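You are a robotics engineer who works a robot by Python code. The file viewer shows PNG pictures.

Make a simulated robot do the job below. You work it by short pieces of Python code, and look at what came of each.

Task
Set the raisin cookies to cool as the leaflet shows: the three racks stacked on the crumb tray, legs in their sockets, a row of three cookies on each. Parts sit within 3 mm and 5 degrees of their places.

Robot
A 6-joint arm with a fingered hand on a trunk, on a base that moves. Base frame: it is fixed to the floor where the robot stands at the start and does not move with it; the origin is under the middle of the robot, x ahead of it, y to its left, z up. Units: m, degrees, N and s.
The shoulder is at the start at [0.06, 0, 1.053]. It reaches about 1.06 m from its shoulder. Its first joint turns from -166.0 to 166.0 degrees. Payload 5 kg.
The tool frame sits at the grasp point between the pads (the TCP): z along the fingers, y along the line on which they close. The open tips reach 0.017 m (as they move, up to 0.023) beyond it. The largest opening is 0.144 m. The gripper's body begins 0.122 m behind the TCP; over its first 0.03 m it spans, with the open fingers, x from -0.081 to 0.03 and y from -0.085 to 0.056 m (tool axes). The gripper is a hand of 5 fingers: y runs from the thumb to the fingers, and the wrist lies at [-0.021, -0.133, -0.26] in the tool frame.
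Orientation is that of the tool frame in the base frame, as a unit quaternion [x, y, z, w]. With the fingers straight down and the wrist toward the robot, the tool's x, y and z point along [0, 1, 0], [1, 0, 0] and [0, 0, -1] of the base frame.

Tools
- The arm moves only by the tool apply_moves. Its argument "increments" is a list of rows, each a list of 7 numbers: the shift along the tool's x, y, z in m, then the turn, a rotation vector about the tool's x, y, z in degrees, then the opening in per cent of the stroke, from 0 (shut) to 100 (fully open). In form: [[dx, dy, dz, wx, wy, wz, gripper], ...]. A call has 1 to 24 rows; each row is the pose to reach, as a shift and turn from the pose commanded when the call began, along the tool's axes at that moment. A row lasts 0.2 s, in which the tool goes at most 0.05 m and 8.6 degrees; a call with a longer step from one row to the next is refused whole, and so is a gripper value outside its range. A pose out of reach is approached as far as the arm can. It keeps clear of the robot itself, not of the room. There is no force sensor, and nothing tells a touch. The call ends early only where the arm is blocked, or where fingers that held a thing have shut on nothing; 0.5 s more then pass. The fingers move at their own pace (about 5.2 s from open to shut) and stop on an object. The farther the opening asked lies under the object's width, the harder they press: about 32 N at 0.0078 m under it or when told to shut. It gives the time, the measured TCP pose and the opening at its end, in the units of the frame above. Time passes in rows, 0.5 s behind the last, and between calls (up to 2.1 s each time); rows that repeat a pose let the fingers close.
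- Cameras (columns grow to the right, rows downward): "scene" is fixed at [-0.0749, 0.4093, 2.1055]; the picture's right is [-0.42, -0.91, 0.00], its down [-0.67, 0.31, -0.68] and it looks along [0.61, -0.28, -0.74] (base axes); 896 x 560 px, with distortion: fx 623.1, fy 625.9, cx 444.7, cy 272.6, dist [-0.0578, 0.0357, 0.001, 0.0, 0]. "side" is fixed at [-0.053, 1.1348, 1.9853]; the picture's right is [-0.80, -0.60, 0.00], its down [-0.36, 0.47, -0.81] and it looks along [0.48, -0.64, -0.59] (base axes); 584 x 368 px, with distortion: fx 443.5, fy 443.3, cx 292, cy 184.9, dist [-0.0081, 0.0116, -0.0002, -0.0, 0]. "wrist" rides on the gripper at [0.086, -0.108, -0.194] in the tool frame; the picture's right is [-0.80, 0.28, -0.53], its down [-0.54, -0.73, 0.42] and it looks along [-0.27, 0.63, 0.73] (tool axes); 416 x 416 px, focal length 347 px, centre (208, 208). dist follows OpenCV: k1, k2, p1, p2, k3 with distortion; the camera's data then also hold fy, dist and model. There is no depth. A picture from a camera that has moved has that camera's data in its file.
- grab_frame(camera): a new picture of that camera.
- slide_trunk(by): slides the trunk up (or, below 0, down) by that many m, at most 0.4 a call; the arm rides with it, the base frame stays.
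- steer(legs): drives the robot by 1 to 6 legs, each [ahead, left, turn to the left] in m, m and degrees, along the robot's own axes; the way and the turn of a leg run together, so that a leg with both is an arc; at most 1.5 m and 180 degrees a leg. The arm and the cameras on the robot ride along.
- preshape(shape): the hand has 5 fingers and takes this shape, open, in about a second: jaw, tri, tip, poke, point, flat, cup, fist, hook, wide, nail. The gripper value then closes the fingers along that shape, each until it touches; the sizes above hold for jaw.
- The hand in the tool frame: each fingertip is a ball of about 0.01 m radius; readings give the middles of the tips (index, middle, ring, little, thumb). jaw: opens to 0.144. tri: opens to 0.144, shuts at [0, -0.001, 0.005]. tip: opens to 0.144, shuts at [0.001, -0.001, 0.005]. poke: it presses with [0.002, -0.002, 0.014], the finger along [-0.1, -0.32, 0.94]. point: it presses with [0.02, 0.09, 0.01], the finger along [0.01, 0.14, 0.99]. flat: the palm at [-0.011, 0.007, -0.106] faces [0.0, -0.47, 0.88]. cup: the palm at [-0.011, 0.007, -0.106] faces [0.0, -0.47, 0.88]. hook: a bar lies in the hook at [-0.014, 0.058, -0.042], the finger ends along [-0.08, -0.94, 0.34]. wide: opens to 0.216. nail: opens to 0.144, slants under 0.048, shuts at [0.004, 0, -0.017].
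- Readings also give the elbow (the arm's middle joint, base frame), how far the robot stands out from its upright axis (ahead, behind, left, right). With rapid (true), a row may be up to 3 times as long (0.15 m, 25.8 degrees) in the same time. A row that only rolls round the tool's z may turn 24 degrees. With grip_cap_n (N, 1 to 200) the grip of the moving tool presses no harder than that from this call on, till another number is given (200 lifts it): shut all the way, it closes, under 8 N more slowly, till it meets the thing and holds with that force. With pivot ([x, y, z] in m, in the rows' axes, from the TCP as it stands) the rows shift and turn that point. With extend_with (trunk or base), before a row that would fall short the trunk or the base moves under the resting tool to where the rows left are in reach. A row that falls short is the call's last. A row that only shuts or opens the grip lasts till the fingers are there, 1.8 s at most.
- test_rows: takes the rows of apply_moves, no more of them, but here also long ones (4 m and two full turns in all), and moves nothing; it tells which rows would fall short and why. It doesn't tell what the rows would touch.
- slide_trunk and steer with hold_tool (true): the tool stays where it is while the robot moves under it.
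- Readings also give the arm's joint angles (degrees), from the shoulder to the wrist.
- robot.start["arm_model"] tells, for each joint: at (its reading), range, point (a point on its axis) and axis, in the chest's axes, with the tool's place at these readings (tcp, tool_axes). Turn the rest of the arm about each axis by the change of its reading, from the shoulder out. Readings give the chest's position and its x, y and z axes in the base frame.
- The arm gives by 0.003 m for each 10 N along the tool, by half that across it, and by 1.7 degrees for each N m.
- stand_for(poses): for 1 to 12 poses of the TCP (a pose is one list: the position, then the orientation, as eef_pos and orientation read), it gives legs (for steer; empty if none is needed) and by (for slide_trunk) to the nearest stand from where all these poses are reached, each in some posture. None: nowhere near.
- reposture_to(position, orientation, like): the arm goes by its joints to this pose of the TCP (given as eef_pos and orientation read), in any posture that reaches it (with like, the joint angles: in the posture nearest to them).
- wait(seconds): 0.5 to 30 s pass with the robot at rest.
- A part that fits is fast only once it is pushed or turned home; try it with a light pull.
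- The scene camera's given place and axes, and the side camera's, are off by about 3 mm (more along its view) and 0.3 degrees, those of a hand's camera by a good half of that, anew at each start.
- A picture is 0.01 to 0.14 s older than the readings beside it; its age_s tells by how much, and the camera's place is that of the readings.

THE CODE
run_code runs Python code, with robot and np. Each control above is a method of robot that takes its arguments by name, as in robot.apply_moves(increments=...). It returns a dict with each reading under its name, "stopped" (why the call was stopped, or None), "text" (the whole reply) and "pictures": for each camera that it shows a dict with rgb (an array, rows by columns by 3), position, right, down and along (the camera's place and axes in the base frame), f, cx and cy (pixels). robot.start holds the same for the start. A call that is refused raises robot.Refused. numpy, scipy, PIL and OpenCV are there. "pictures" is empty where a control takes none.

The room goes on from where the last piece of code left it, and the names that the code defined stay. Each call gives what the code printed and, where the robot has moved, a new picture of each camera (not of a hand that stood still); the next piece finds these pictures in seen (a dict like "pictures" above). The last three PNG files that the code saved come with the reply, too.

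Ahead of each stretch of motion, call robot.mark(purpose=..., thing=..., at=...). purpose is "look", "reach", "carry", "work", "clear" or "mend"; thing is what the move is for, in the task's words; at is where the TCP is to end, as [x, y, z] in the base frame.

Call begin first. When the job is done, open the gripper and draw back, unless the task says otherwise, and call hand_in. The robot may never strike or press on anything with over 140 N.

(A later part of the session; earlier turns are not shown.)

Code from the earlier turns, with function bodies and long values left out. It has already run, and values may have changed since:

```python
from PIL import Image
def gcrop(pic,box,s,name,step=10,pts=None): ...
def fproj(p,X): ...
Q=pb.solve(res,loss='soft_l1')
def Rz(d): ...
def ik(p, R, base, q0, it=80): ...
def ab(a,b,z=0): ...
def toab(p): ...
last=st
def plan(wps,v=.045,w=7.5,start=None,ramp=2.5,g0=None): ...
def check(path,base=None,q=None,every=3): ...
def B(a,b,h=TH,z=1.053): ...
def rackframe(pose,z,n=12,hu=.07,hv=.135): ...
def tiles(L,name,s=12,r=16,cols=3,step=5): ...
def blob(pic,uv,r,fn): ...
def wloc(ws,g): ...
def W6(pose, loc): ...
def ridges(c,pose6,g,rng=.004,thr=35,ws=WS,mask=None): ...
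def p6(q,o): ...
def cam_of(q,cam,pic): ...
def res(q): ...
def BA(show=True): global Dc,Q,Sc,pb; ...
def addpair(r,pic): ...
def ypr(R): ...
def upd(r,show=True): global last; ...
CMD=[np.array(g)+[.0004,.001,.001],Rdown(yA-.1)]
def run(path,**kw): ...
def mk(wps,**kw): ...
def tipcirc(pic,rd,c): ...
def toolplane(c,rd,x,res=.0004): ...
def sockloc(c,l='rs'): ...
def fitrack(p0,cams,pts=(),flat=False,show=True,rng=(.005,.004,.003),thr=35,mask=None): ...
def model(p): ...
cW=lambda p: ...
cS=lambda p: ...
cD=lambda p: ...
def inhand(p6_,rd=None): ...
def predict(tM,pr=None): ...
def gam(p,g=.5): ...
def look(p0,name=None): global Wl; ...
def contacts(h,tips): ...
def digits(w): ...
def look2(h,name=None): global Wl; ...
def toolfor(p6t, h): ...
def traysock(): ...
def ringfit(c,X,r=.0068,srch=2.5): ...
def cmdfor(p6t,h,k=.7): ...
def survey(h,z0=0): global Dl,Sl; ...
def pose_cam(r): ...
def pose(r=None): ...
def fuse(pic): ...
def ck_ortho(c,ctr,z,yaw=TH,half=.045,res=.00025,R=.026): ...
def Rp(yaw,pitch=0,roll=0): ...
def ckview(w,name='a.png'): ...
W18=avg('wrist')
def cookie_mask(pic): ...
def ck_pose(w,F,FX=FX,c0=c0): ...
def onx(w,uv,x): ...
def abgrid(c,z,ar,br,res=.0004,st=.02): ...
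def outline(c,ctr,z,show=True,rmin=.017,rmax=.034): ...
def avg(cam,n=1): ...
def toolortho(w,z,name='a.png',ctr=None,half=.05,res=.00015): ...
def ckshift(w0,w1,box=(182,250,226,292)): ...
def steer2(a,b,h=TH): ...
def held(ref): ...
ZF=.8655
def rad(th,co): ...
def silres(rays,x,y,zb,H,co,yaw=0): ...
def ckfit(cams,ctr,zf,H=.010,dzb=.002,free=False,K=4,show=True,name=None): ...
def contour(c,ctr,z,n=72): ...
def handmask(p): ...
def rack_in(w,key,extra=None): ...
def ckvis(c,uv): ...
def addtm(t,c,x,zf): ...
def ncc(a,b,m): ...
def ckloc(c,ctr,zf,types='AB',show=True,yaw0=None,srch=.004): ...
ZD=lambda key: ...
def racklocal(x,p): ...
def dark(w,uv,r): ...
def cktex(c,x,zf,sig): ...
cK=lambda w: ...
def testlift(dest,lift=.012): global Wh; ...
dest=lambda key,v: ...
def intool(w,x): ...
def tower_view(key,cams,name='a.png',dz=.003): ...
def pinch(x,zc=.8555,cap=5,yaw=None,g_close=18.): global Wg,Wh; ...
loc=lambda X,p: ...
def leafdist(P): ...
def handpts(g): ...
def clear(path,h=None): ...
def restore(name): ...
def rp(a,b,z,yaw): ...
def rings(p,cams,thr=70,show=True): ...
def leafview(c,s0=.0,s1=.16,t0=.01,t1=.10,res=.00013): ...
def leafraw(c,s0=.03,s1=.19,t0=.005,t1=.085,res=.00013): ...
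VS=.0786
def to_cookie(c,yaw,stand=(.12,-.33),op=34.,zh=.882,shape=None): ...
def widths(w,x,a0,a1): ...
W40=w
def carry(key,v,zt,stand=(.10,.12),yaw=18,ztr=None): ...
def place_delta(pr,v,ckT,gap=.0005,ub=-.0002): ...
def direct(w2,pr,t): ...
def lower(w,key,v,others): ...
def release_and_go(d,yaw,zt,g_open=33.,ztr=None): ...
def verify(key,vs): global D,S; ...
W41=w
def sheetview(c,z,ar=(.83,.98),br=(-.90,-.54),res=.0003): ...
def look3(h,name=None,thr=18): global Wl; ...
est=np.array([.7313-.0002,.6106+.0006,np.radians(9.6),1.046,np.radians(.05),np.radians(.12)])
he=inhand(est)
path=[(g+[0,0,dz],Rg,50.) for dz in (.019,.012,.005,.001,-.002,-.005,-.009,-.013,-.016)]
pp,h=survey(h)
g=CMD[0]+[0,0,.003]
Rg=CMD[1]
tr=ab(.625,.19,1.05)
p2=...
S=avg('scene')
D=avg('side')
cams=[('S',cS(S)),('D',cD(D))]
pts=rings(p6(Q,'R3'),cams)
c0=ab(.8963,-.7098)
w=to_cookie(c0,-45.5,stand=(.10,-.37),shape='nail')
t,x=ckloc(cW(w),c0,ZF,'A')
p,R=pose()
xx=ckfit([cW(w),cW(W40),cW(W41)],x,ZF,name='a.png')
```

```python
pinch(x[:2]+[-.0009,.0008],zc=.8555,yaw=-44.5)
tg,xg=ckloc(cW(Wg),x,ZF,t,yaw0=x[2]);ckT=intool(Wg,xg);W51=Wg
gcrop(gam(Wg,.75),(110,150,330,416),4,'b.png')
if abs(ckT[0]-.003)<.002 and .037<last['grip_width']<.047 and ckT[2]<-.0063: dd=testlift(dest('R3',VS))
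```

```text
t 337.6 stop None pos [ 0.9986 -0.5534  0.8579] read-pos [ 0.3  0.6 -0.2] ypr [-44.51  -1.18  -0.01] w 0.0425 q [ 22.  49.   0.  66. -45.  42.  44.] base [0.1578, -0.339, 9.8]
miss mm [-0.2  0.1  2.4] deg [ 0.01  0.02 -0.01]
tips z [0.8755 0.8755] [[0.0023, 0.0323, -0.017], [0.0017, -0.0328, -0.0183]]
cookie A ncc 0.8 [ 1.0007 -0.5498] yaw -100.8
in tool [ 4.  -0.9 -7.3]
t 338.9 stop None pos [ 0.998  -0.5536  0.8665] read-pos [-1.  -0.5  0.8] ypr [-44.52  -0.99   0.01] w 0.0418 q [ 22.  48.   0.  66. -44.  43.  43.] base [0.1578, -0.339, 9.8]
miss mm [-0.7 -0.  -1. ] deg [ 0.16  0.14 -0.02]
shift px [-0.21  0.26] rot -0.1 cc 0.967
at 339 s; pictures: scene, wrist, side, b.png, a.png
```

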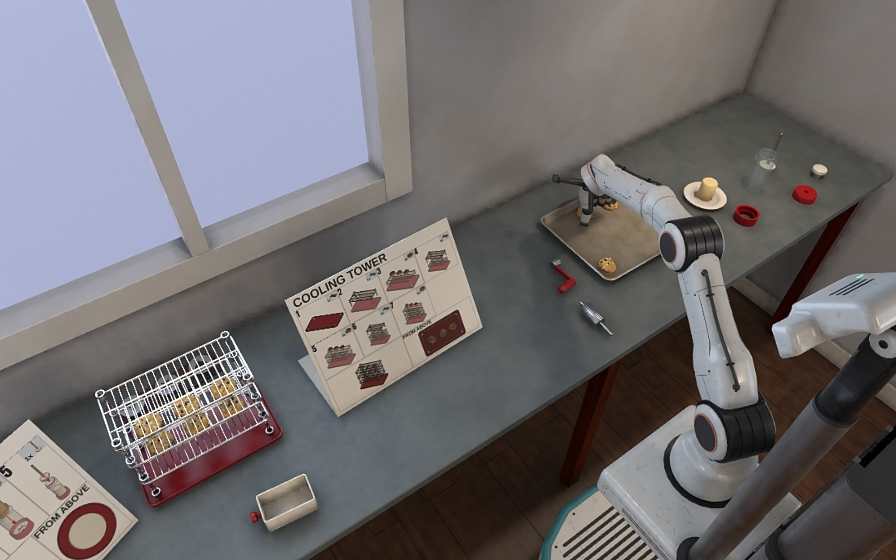

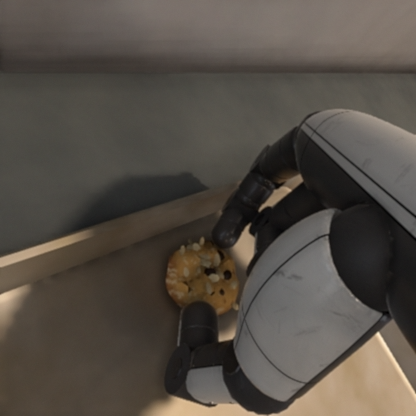

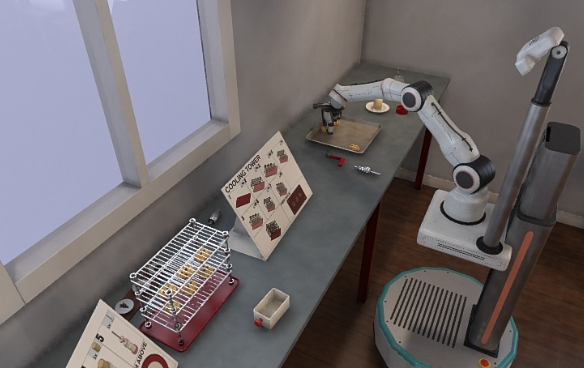

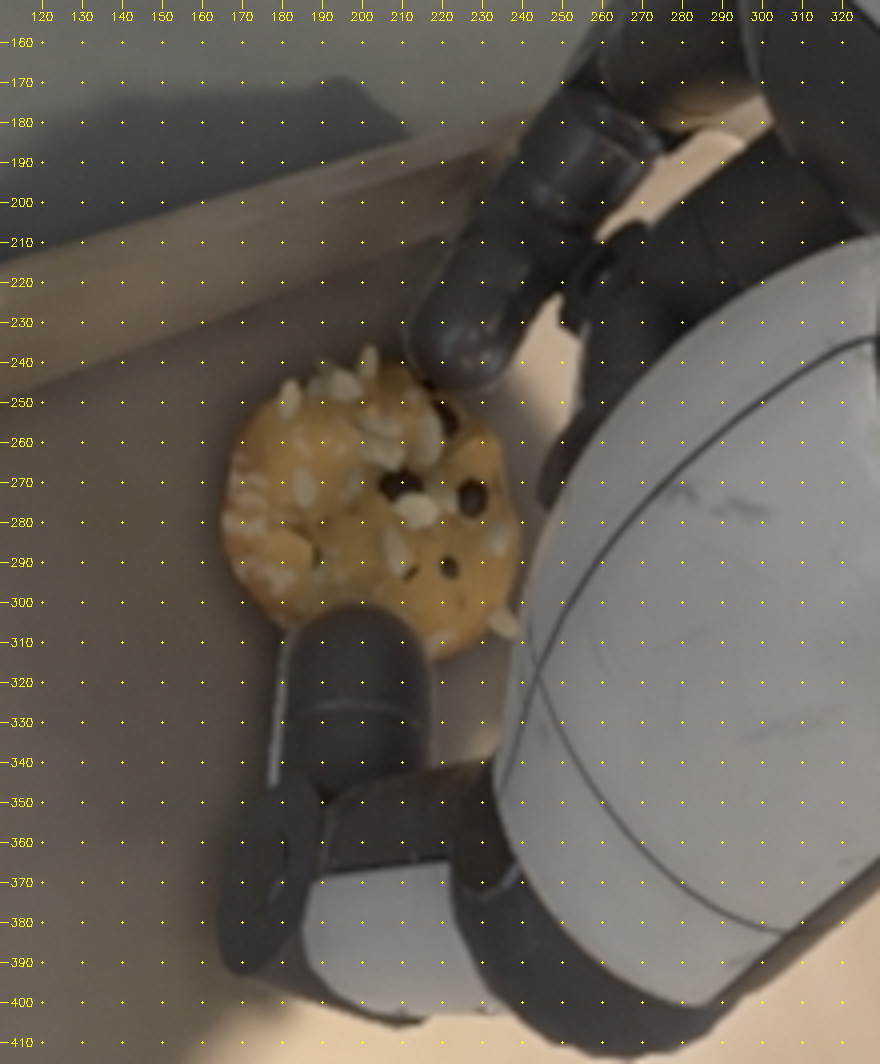

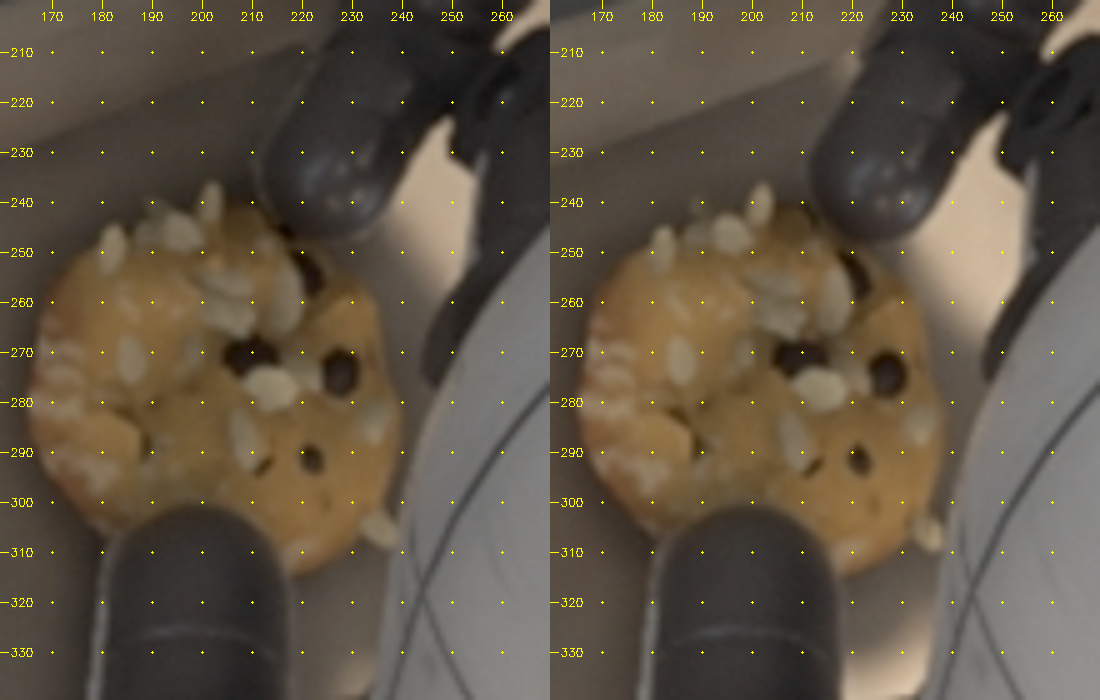

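```python
print(ik(dest('R3',VS)+[0,0,.03],Rp(16,-1.2),B(.10,.17),[-35,30,0,60,-40,60,25]))
w=carry('R3',VS,1.115,stand=(.10,.17),yaw=16,ztr=1.03)
d,w2,pr=lower(w,'R3',VS,[]);direct(w2,pr,t)
gcrop(w2,(0,60,330,416),3,'a.png',step=20,pts=fproj(cW(w2),model(pr)));
```

```text
(array([-33.7597,  32.4298,   0.    ,  59.2279, -37.7223,  64.5492,  16.4083]), np.float64(1.760471319920959e-05))
0 [ 0.894 -0.711  0.881] [ 22.  48.   0.  65. -44.  44.  42.] dq 1 e 0.0
15 [ 0.641 -0.263  1.03 ] [-10. -13.   0. 126. -14.  34.  -2.] dq 1 e 0.0
t 342.7 stop None pos [ 0.674  -0.1539  1.0303] read-pos [ 0.4  0.6 -0.1] ypr [15.9  -1.17 -0.06] w 0.0417 q [-10. -14.   0. 126. -14.  35.  -1.] base [0.1578, -0.339, 9.8]
miss mm [-1.5 -0.5  0.3] deg [-0.07  0.01 -0.1 ]
shift px [-0.46 -0.45] rot 0.4 cc 0.774
t 345.8 stop None pos [0.5827 0.3698 1.0297] read-pos [-0.1  0.   0.3] ypr [16.45 -1.05 -0.07] w 0.0417 q [-10. -13.   0. 126. -14.  35.  -2.] base [0.0673, 0.1777, 10.1]
shift px [-0.33 -0.34] rot 0.3 cc 0.729
0 [0.638 0.279 1.038] [-12. -13.   0. 124. -16.  36.   1.] dq 2 e 0.0
11 [0.823 0.556 1.087] [-33.  33.   0.  60. -37.  63.  17.] dq 3 e 0.0
t 348.6 stop None pos [0.7191 0.6836 1.086 ] read-pos [0.4 0.6 0. ] ypr [16.07 -1.05 -0.21] w 0.0408 q [-33.  33.   0.  60. -38.  63.  17.] base [0.0673, 0.1776, 10.1]
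miss mm [-0.7 -0.4 -0.7] deg [-0.25  0.09  0.07]
shift px [-0.85  0.12] rot 1.8 cc 0.804
ring fl 142 [-0.4  1.6]
ring nl 112 [-2.1  1.7]
pose [0.7298 0.6092 1.011 ] deg [ 8.87 -0.2   0.02] n [25] med 0.43 pts [2.2 0.1 6.9 0.3] sd [0.0002 0.0001 0.0009 0.0002 0.0015 0.0013]
delta mm [  0.4  -0.  -15.4] miss [-0.7 -0.4 -0.7]
t 349.6 stop None pos [0.7211 0.684  1.0718] read-pos [ 0.3 -0.   0.3] ypr [16.1  -1.22 -0.03] w 0.0411 q [-33.  33.   0.  62. -37.  60.  19.] base [0.0673, 0.1776, 10.1]
miss mm [1.2 0.3 0.9] deg [-0.02 -0.03  0.1 ]
shift px [-0.93 -0.22] rot 1.5 cc 0.814
ring fl 152 [-0.5  1.4]
ring nl 128 [-0.4  0.8]
pose [0.7307 0.6095 1.0101] deg [ 8.94 -0.05  0.03] n [28] med 0.87 pts [ 3.7 -0.2  0.3  0.5] sd [0.0002 0.0001 0.001  0.0002 0.0011 0.0013]
delta mm [-0.8 -0.4 -1.9] miss [1.2 0.3 0.9]
cookie A ncc 0.81 [0.7183 0.688 ] yaw -41.6
direct [-0.  79.4]
at 350 s; pictures: scene, wrist, side, a.png
```

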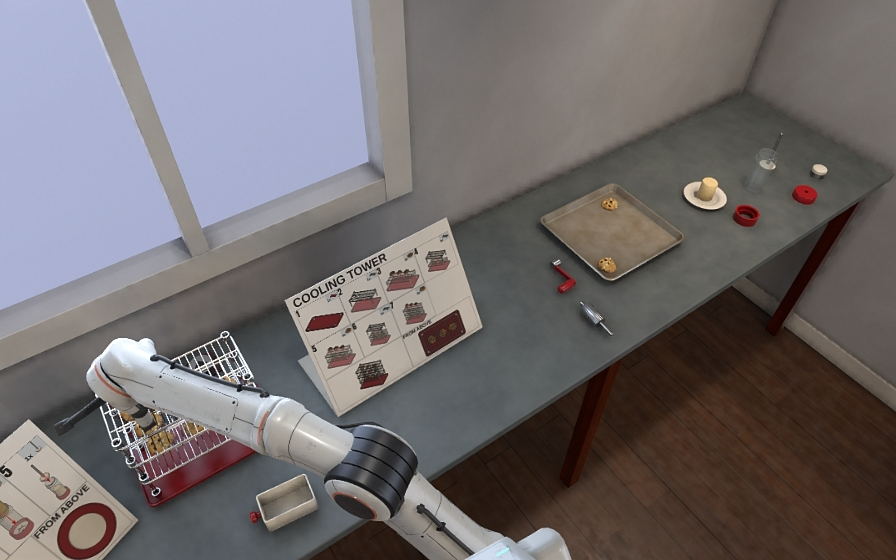

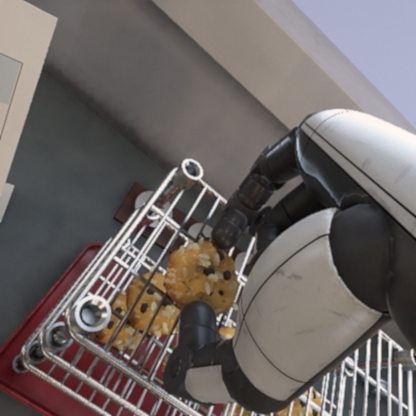

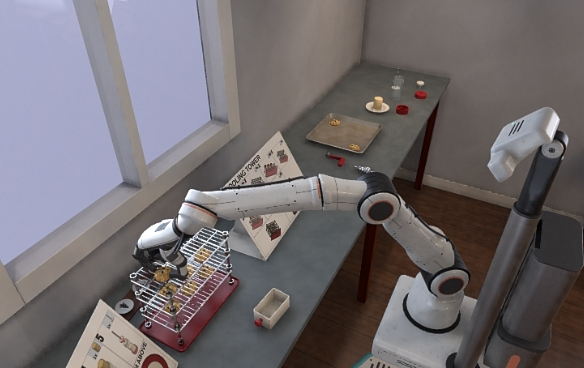

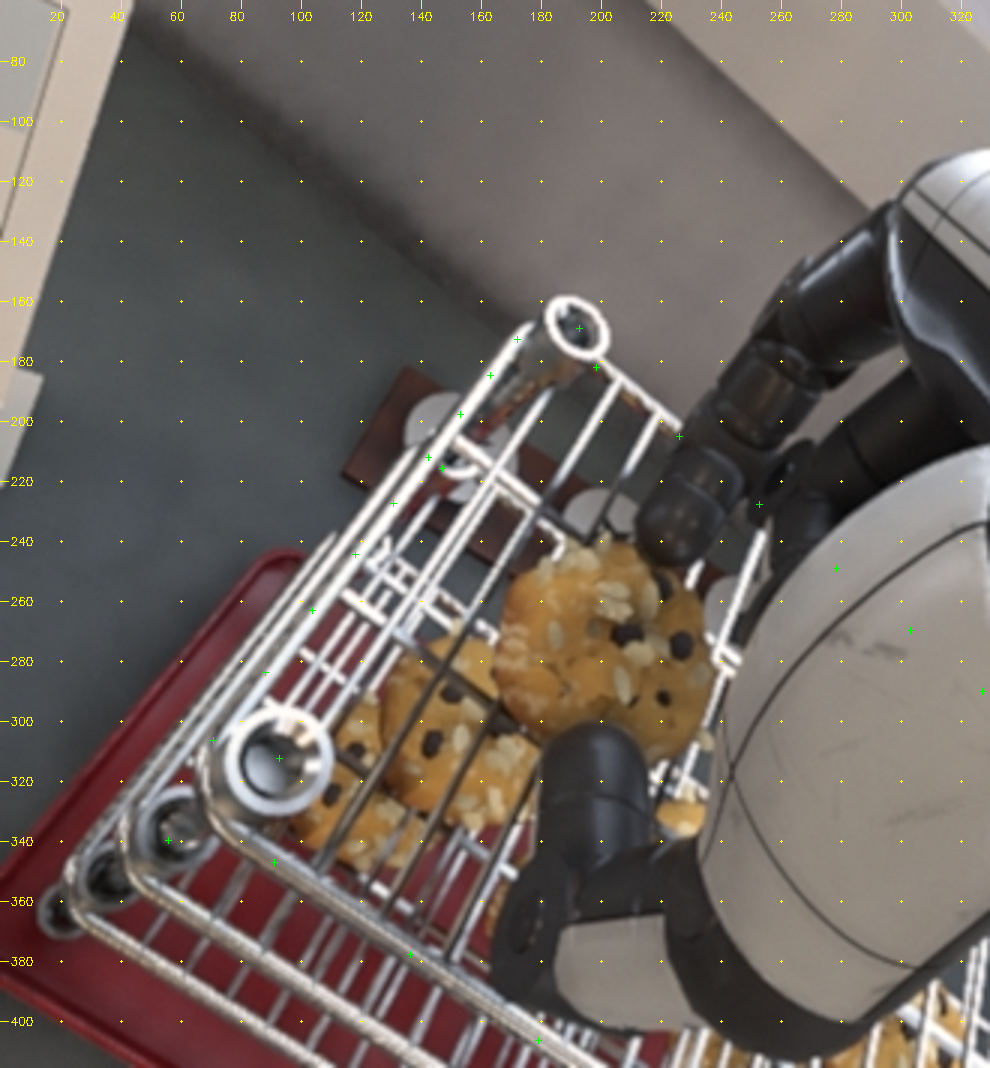

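```python
release_and_go(np.array([-.0006,-.0004,-.0012]),-34,1.115,g_open=34.5,ztr=1.04)
verify('R3',[VS])
for st in (-.4,-.45,-.5): print(st,ik(ab(.888,-.801,.882),Rp(-34,-1.2),B(.10,st),[22,48,0,65,-44,45,42]))
```

```text
0 [0.822 0.555 1.083] [-33.  33.   0.  61. -37.  62.  18.] dq 2 e 0.0
12 [0.632 0.226 1.04 ] [-11. -15.   0. 126. -37.  43.  31.] dq 1 e 0.0
t 355.0 stop None pos [0.5859 0.3264 1.0393] read-pos [-0.8 -0.1  0.4] ypr [-3.83 -1.24  0.13] w 0.0498 q [-11. -15.   0. 126. -37.  43.  30.] base [0.0673, 0.1776, 10.1]
miss mm [-0.4 -0.5 -0.7] deg [ 0.13 -0.05  0.17]
cookie A ncc 0.79 [0.7198 0.689 ] yaw -42.1
0.0786 [ 1.3 79.7]
-0.4 (array([ 27.6691,  49.8378,   0.    ,  61.4359, -27.8883,  38.2049,  18.0465]), np.float64(4.6179863908013324e-08))
-0.45 (array([ 23.8808,  45.6645,   0.    ,  68.6631, -32.8431,  36.3099,  26.7448]), np.float64(5.855462242702926e-07))
-0.5 (array([ 19.8573,  42.3966,   0.    ,  74.2405, -38.0725,  35.7626,  35.1875]), np.float64(2.0650029259077605e-07))
at 355 s; pictures: scene, wrist, side, a.png
```

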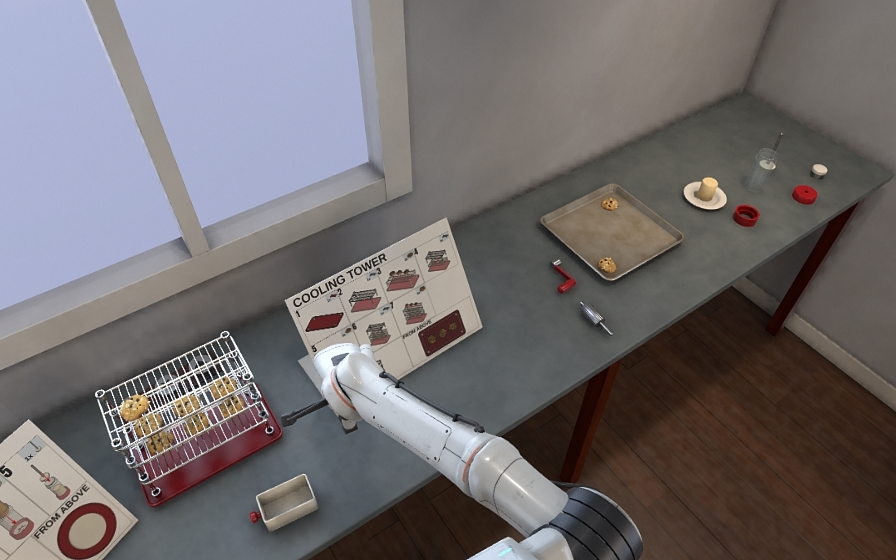

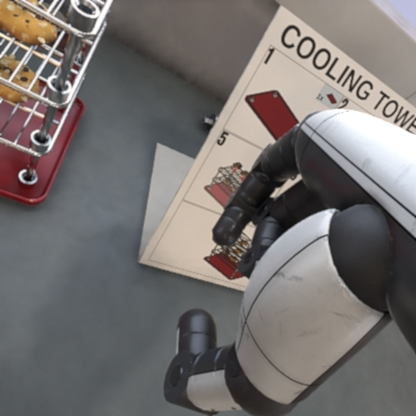

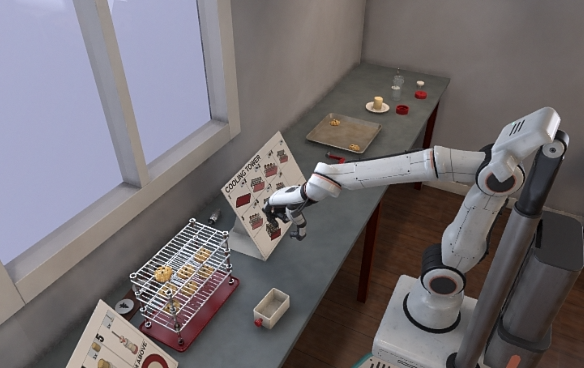

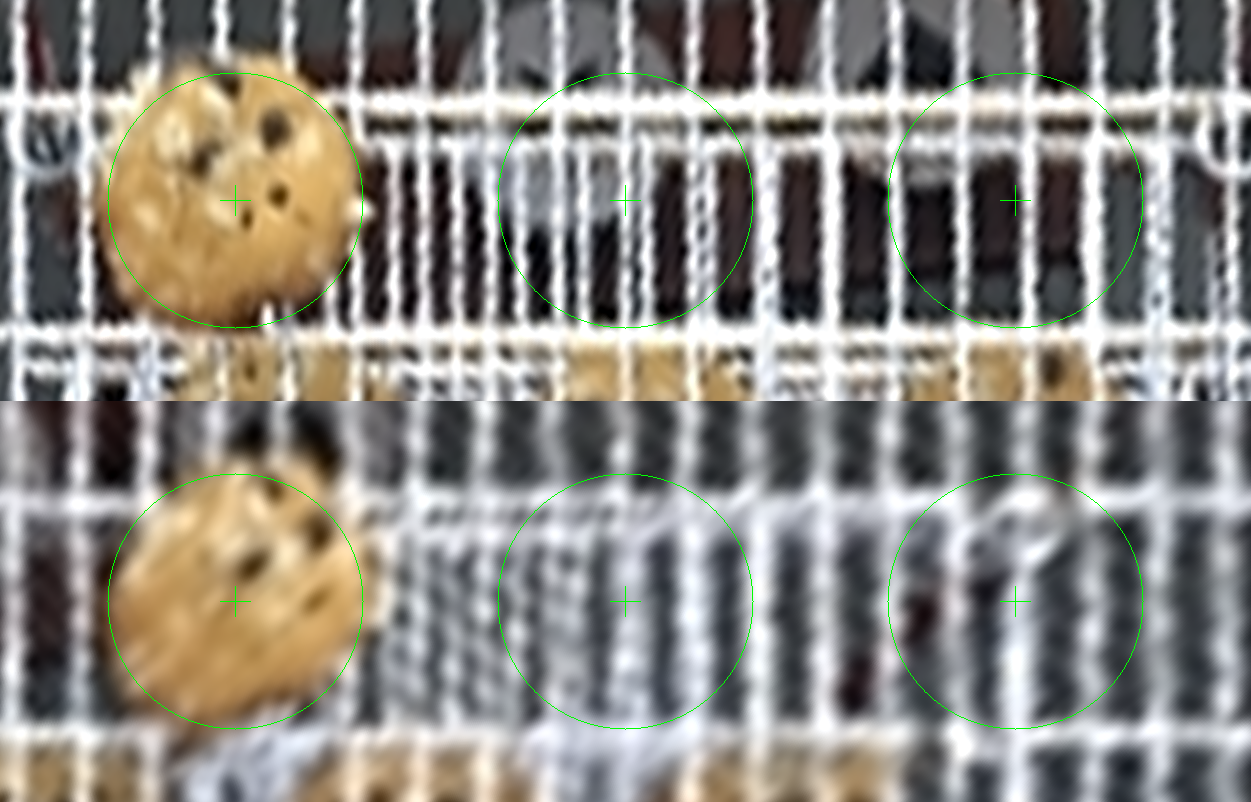

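```python
c0=ab(.888,-.8013)
w=to_cookie(c0,-34,stand=(.10,-.43));W52=w
ckloc(cW(w),c0,ZF,'A');t,x=ckloc(cW(w),c0,ZF,'B')
p,R=pose();print('off',(x[:2]-(p+R[:,0]*.0028)[:2])*1e3)
gcrop(gam(w,.75),(110,120,330,416),4,'b.png');
```

```text
t 358.3 stop None pos [ 0.6897 -0.2563  1.0403] read-pos [-0.5 -0.  -0. ] ypr [-4.63 -1.23  0.15] w 0.0498 q [-11. -15.   0. 126. -37.  43.  30.] base [0.1689, -0.3982, 9.6]
0 [ 0.646 -0.382  1.039] [ -9. -14.   0. 125. -36.  42.  29.] dq 2 e 0.0
13 [ 0.885 -0.804  0.882] [ 26.  48.   0.  65. -29.  37.  21.] dq 3 e 0.0
t 362.2 stop None pos [ 1.0048 -0.6457  0.8805] read-pos [ 0.6  0.1 -0.6] ypr [-33.95  -1.08  -0.01] w 0.0498 q [ 26.  47.   0.  66. -30.  37.  22.] base [0.1689, -0.3982, 9.6]
miss mm [-1.2  0.8 -1.5] deg [0.06 0.1  0.05]
[[0.0017, 0.0357, -0.014], [0.0009, -0.0361, -0.0165]]
cookie A ncc 0.83 [ 1.0071 -0.6425] yaw 91.4
cookie B ncc 0.83 [ 1.0065 -0.6421] yaw -91.8
off [0.0786 1.2723]
at 362 s; pictures: scene, wrist, side, b.png
```

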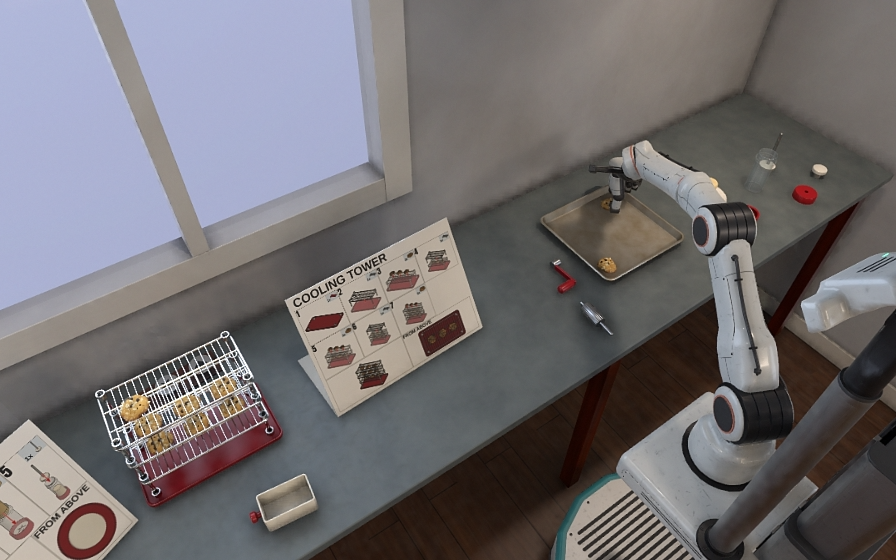

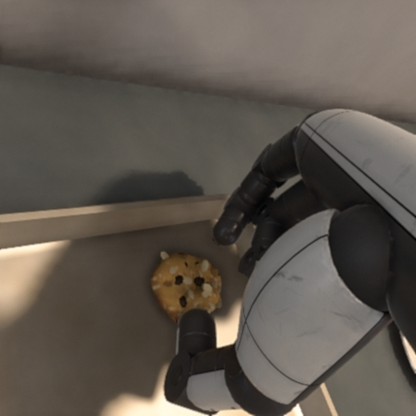

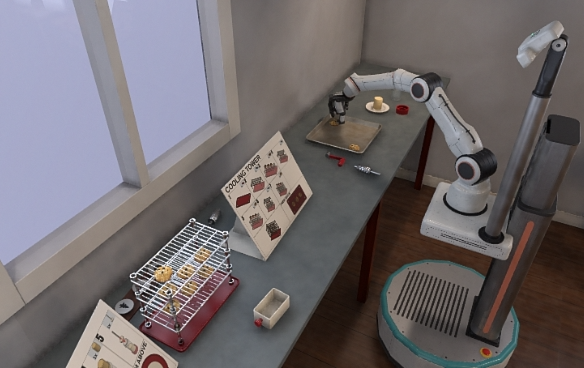

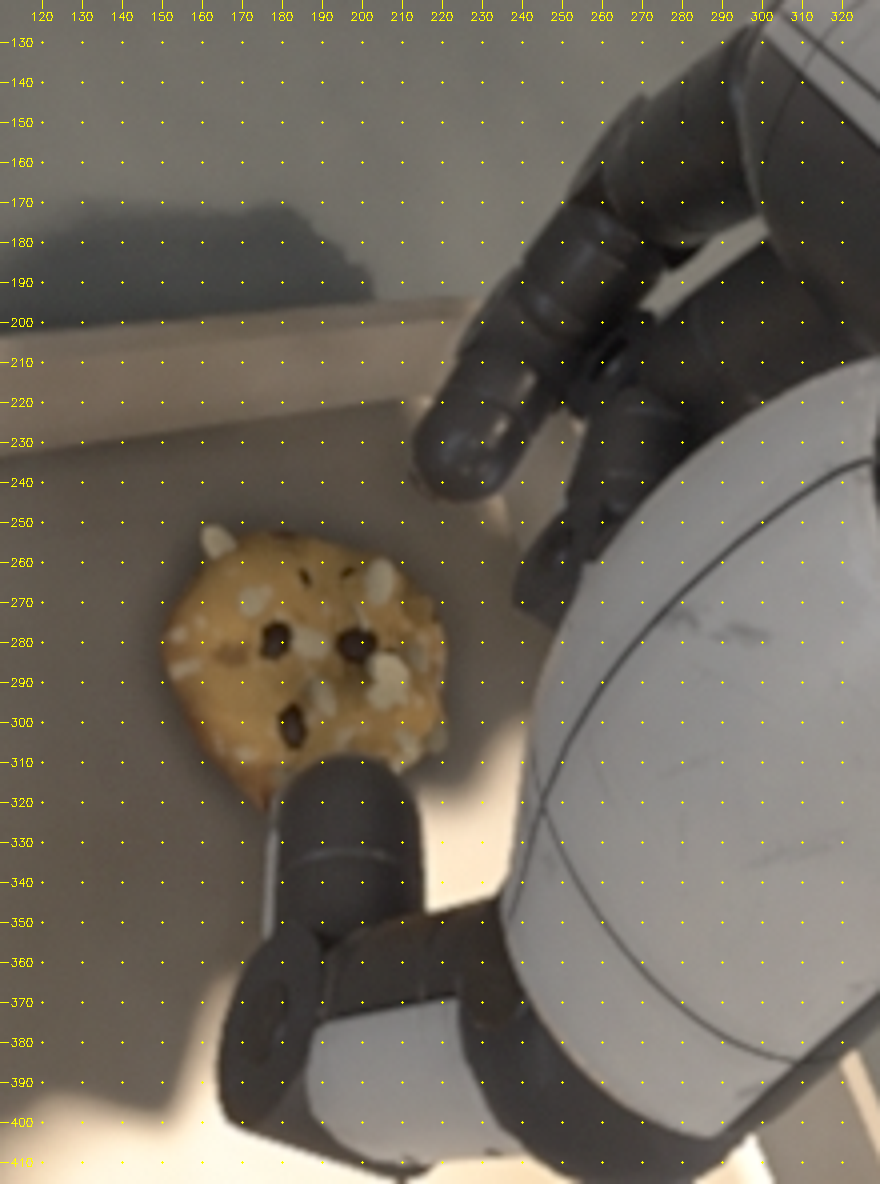

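```python
pinch(x[:2]+[-.0001,.0001],zc=.8555)
tg,xg=ckloc(cW(Wg),x,ZF,t,yaw0=x[2]);ckT=intool(Wg,xg);W53=Wg
gcrop(gam(Wg,.75),(110,150,330,416),4,'b.png')
if abs(ckT[0]-.003)<.002 and .037<last['grip_width']<.047 and ckT[2]<-.0063: dd=testlift(dest('R3',0))
```

```text
t 364.7 stop None pos [ 1.0056 -0.6463  0.858 ] read-pos [-0.2 -0.6  0.2] ypr [-33.91  -1.33   0.02] w 0.0432 q [ 26.  48.   0.  67. -31.  34.  24.] base [0.1689, -0.3982, 9.6]
miss mm [ 0.8 -0.9  2.5] deg [-0.06 -0.12  0.09]
tips z [0.8746 0.875 ] [[0.0021, 0.0326, -0.0159], [0.002, -0.0335, -0.0178]]
cookie B ncc 0.84 [ 1.0076 -0.6432] yaw -93.4
in tool [ 3.7  0.1 -7.2]
t 366.5 stop None pos [ 1.0041 -0.646   0.8665] read-pos [ 1.2 -0.4 -0.2] ypr [-33.9   -1.14  -0.04] w 0.042 q [ 26.  48.   0.  67. -30.  35.  23.] base [0.1689, -0.3982, 9.6]
miss mm [-0.7 -0.6 -1. ] deg [-0.    0.08  0.1 ]
shift px [-1.09  0.4 ] rot -0.1 cc 0.985
at 367 s; pictures: scene, wrist, side, b.png, a.png
```

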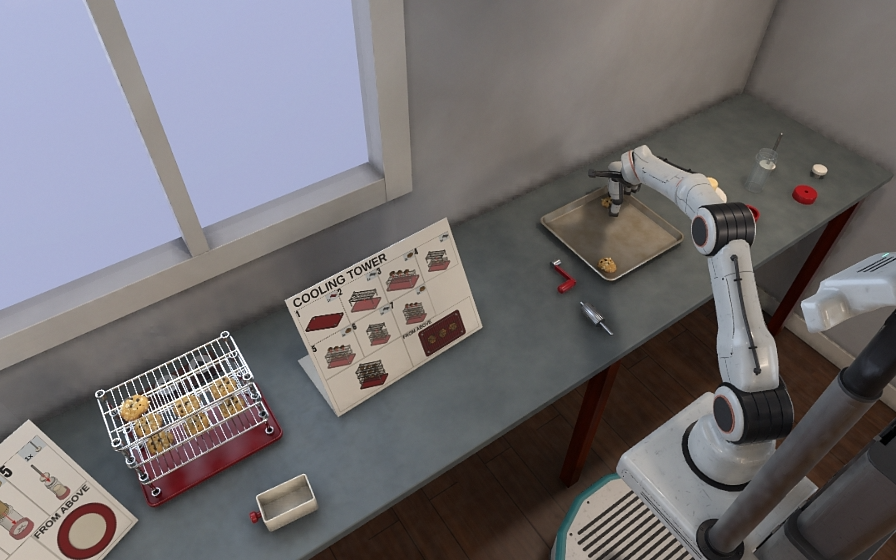

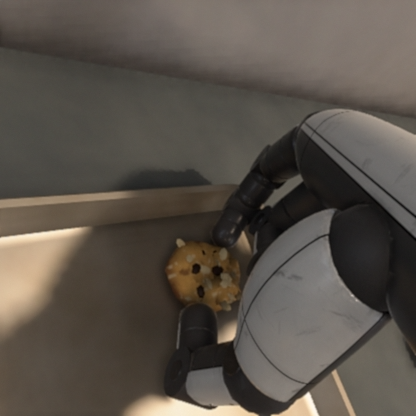

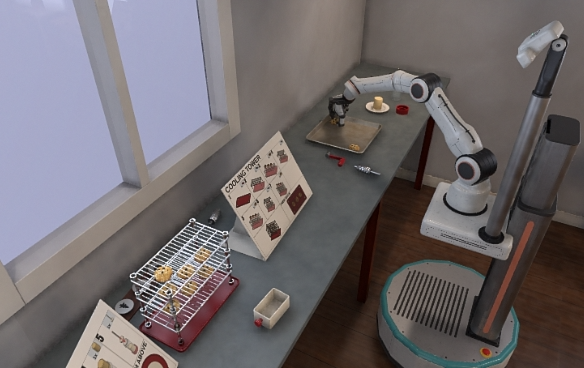

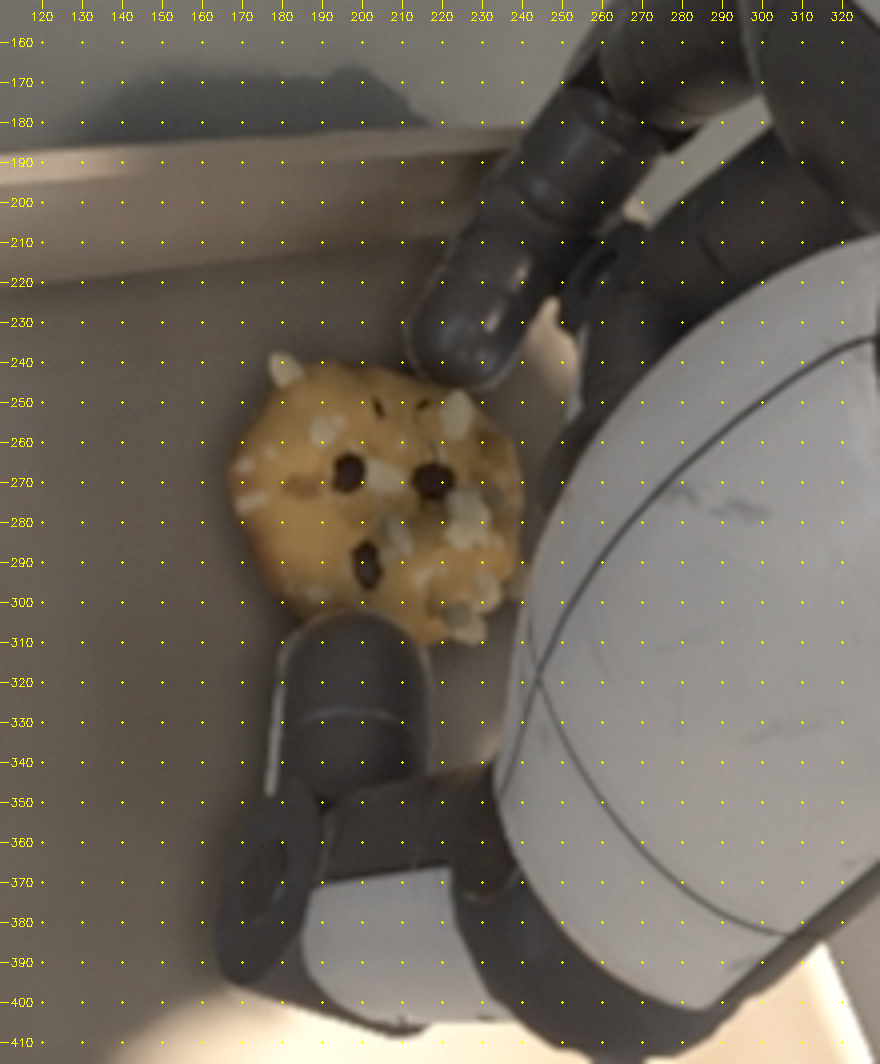

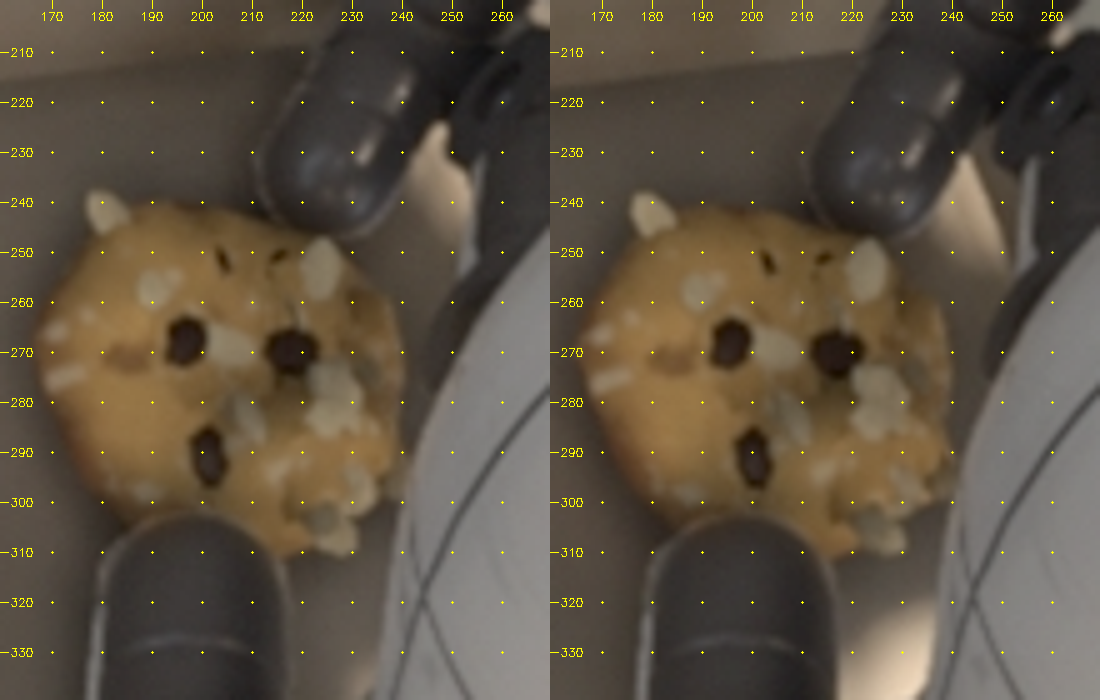

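```python
ckT=ckT+[.0005,-.0003,0]
w=carry('R3',0,1.115,stand=(.10,.13),yaw=8,ztr=1.03)
d,w2,pr=lower(w,'R3',0,[VS]);direct(w2,pr,t)
t_,x_=ckloc(cW(w2),W6(pr,[0,VS,0])[0],pr[3]+Q['g'][2]);print('left cookie',racklocal(x_,pr));W54=w2
```

```text
0 [ 0.885 -0.802  0.881] [ 26.  47.   0.  66. -30.  37.  22.] dq 2 e 0.0
16 [ 0.642 -0.321  1.03 ] [-14. -13.   0. 126. -27.  37.  17.] dq 1 e 0.0
t 371.0 stop None pos [ 0.6849 -0.2113  1.0279] read-pos [-0.7 -0.   0.6] ypr [ 7.91 -1.3   0.24] w 0.0421 q [-14. -14.   0. 126. -27.  37.  18.] base [0.1689, -0.3982, 9.6]
miss mm [-1.  -0.5 -2.1] deg [ 0.25 -0.07 -0.09]
shift px [-0.31 -0.37] rot -0.2 cc 0.896
t 374.4 stop None pos [0.5945 0.3275 1.028 ] read-pos [-0.3 -0.4  0.1] ypr [ 7.91 -1.27  0.2 ] w 0.0421 q [-14. -14.   0. 126. -27.  37.  18.] base [0.0828, 0.1439, 9.2]
shift px [-0.21 -0.25] rot -0.2 cc 0.86
0 [0.642 0.236 1.035] [-15. -13.   0. 125. -28.  38.  19.] dq 1 e 0.0
11 [0.821 0.477 1.087] [-33.  29.   0.  66. -42.  64.  26.] dq 2 e 0.0
t 377.3 stop None pos [0.7312 0.6051 1.0868] read-pos [-0.6  0.2  0.2] ypr [ 7.85 -1.21  0.09] w 0.0417 q [-33.  29.   0.  66. -42.  64.  26.] base [0.0828, 0.1439, 9.2]
miss mm [-0.  -0.8  0.2] deg [ 0.09 -0.   -0.15]
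shift px [-0.83 -0.94] rot 1.8 cc 0.808
ring fl 142 [-0.7  2.1]
pose [0.7292 0.6092 1.0112] deg [ 9.14 -0.    0.  ] n [44] med 0.24 pts [-0.5 -0.8] sd [0.0002 0.0001 0.0008 0.0002 0.001  0.001 ]
delta mm [ -1.2   0.1 -15.7] miss [-0.  -0.8  0.2]
t 378.3 stop None pos [0.7312 0.6058 1.0725] read-pos [-0.3 -0.4 -0.4] ypr [ 7.88 -1.41  0.17] w 0.0417 q [-33.  29.   0.  69. -42.  61.  28.] base [0.0828, 0.1439, 9.2]
miss mm [1.4 0.2 1.7] deg [ 0.2  -0.18 -0.12]
shift px [ 1.23 -1.  ] rot 3.1 cc 0.841
ring fl 150 [-0.3  1.7]
pose [0.7301 0.6097 1.0106] deg [ 9.12 -0.01  0.01] n [48] med 0.19 pts [-4.1 -0.8] sd [0.0002 0.0001 0.0009 0.0003 0.001  0.001 ]
delta mm [-0.4 -0.1 -2.1] miss [1.4 0.2 1.7]
cookie B ncc 0.77 [0.731  0.6095] yaw -53.0
direct [ 0.9 -0.4]
cookie A ncc 0.81 [0.719  0.6884] yaw -41.7
left cookie [ 1.5 79.4]
at 378 s; pictures: scene, wrist, side
```

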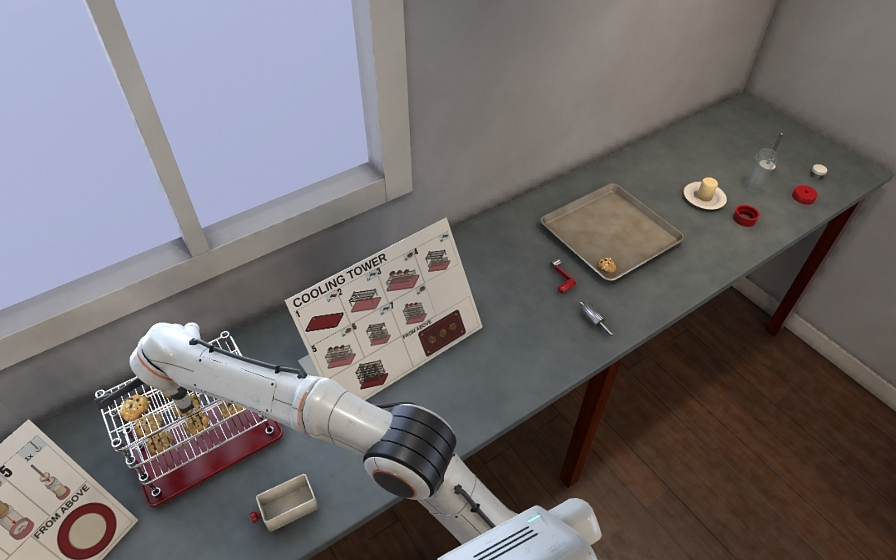

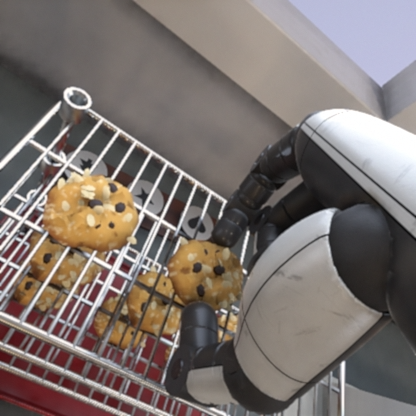

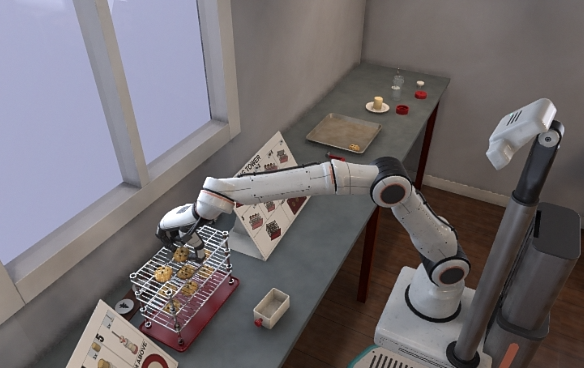

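```python
release_and_go(np.array([-.0013,.0001,-.0017]),-45,1.115,g_open=34.5,ztr=1.03)
verify('R3',[VS,0])
t7,x7=ckloc(cS(S),ab(.709,-.615),ZF,'A');print(toab([*x7[:2],0]))
Image.fromarray(np.hstack([sheetview(cS(S),z,(.63,.79),(-.70,-.54)) for z in (.886,.8675)])).save('b.png')
gcrop(gam(W18,.7),(60,120,330,416),4,'c.png');print(ypr(pose(W18['rd'])[1]),W18['rd']['grip_width'])
```

```text
0 [0.819 0.477 1.084] [-33.  28.   0.  67. -43.  63.  27.] dq 2 e 0.0
11 [0.637 0.187 1.03 ] [-14. -14.   0. 126. -45.  46.  42.] dq 1 e 0.0
t 382.6 stop None pos [0.5975 0.2895 1.032 ] read-pos [ 0.   0.1 -0.1] ypr [-9.93 -1.16  0.3 ] w 0.0499 q [-14. -14.   0. 126. -44.  46.  42.] base [0.0828, 0.1439, 9.2]
miss mm [0.1 0.4 2. ] deg [ 0.3  -0.01  0.07]
cookie A ncc 0.78 [0.7198 0.689 ] yaw -42.1
0.0786 [ 1.3 79.8]
cookie B ncc 0.86 [0.7329 0.6092] yaw -53.3
0 [ 1.5 -1.1]
cookie A ncc 0.66 [ 0.8007 -0.4896] yaw 2.4
[ 0.7089 -0.615   0.    ]
[-12.2621  -0.0464   0.2151] 0.0626
at 383 s; pictures: scene, wrist, side, a.png, b.png, c.png
```

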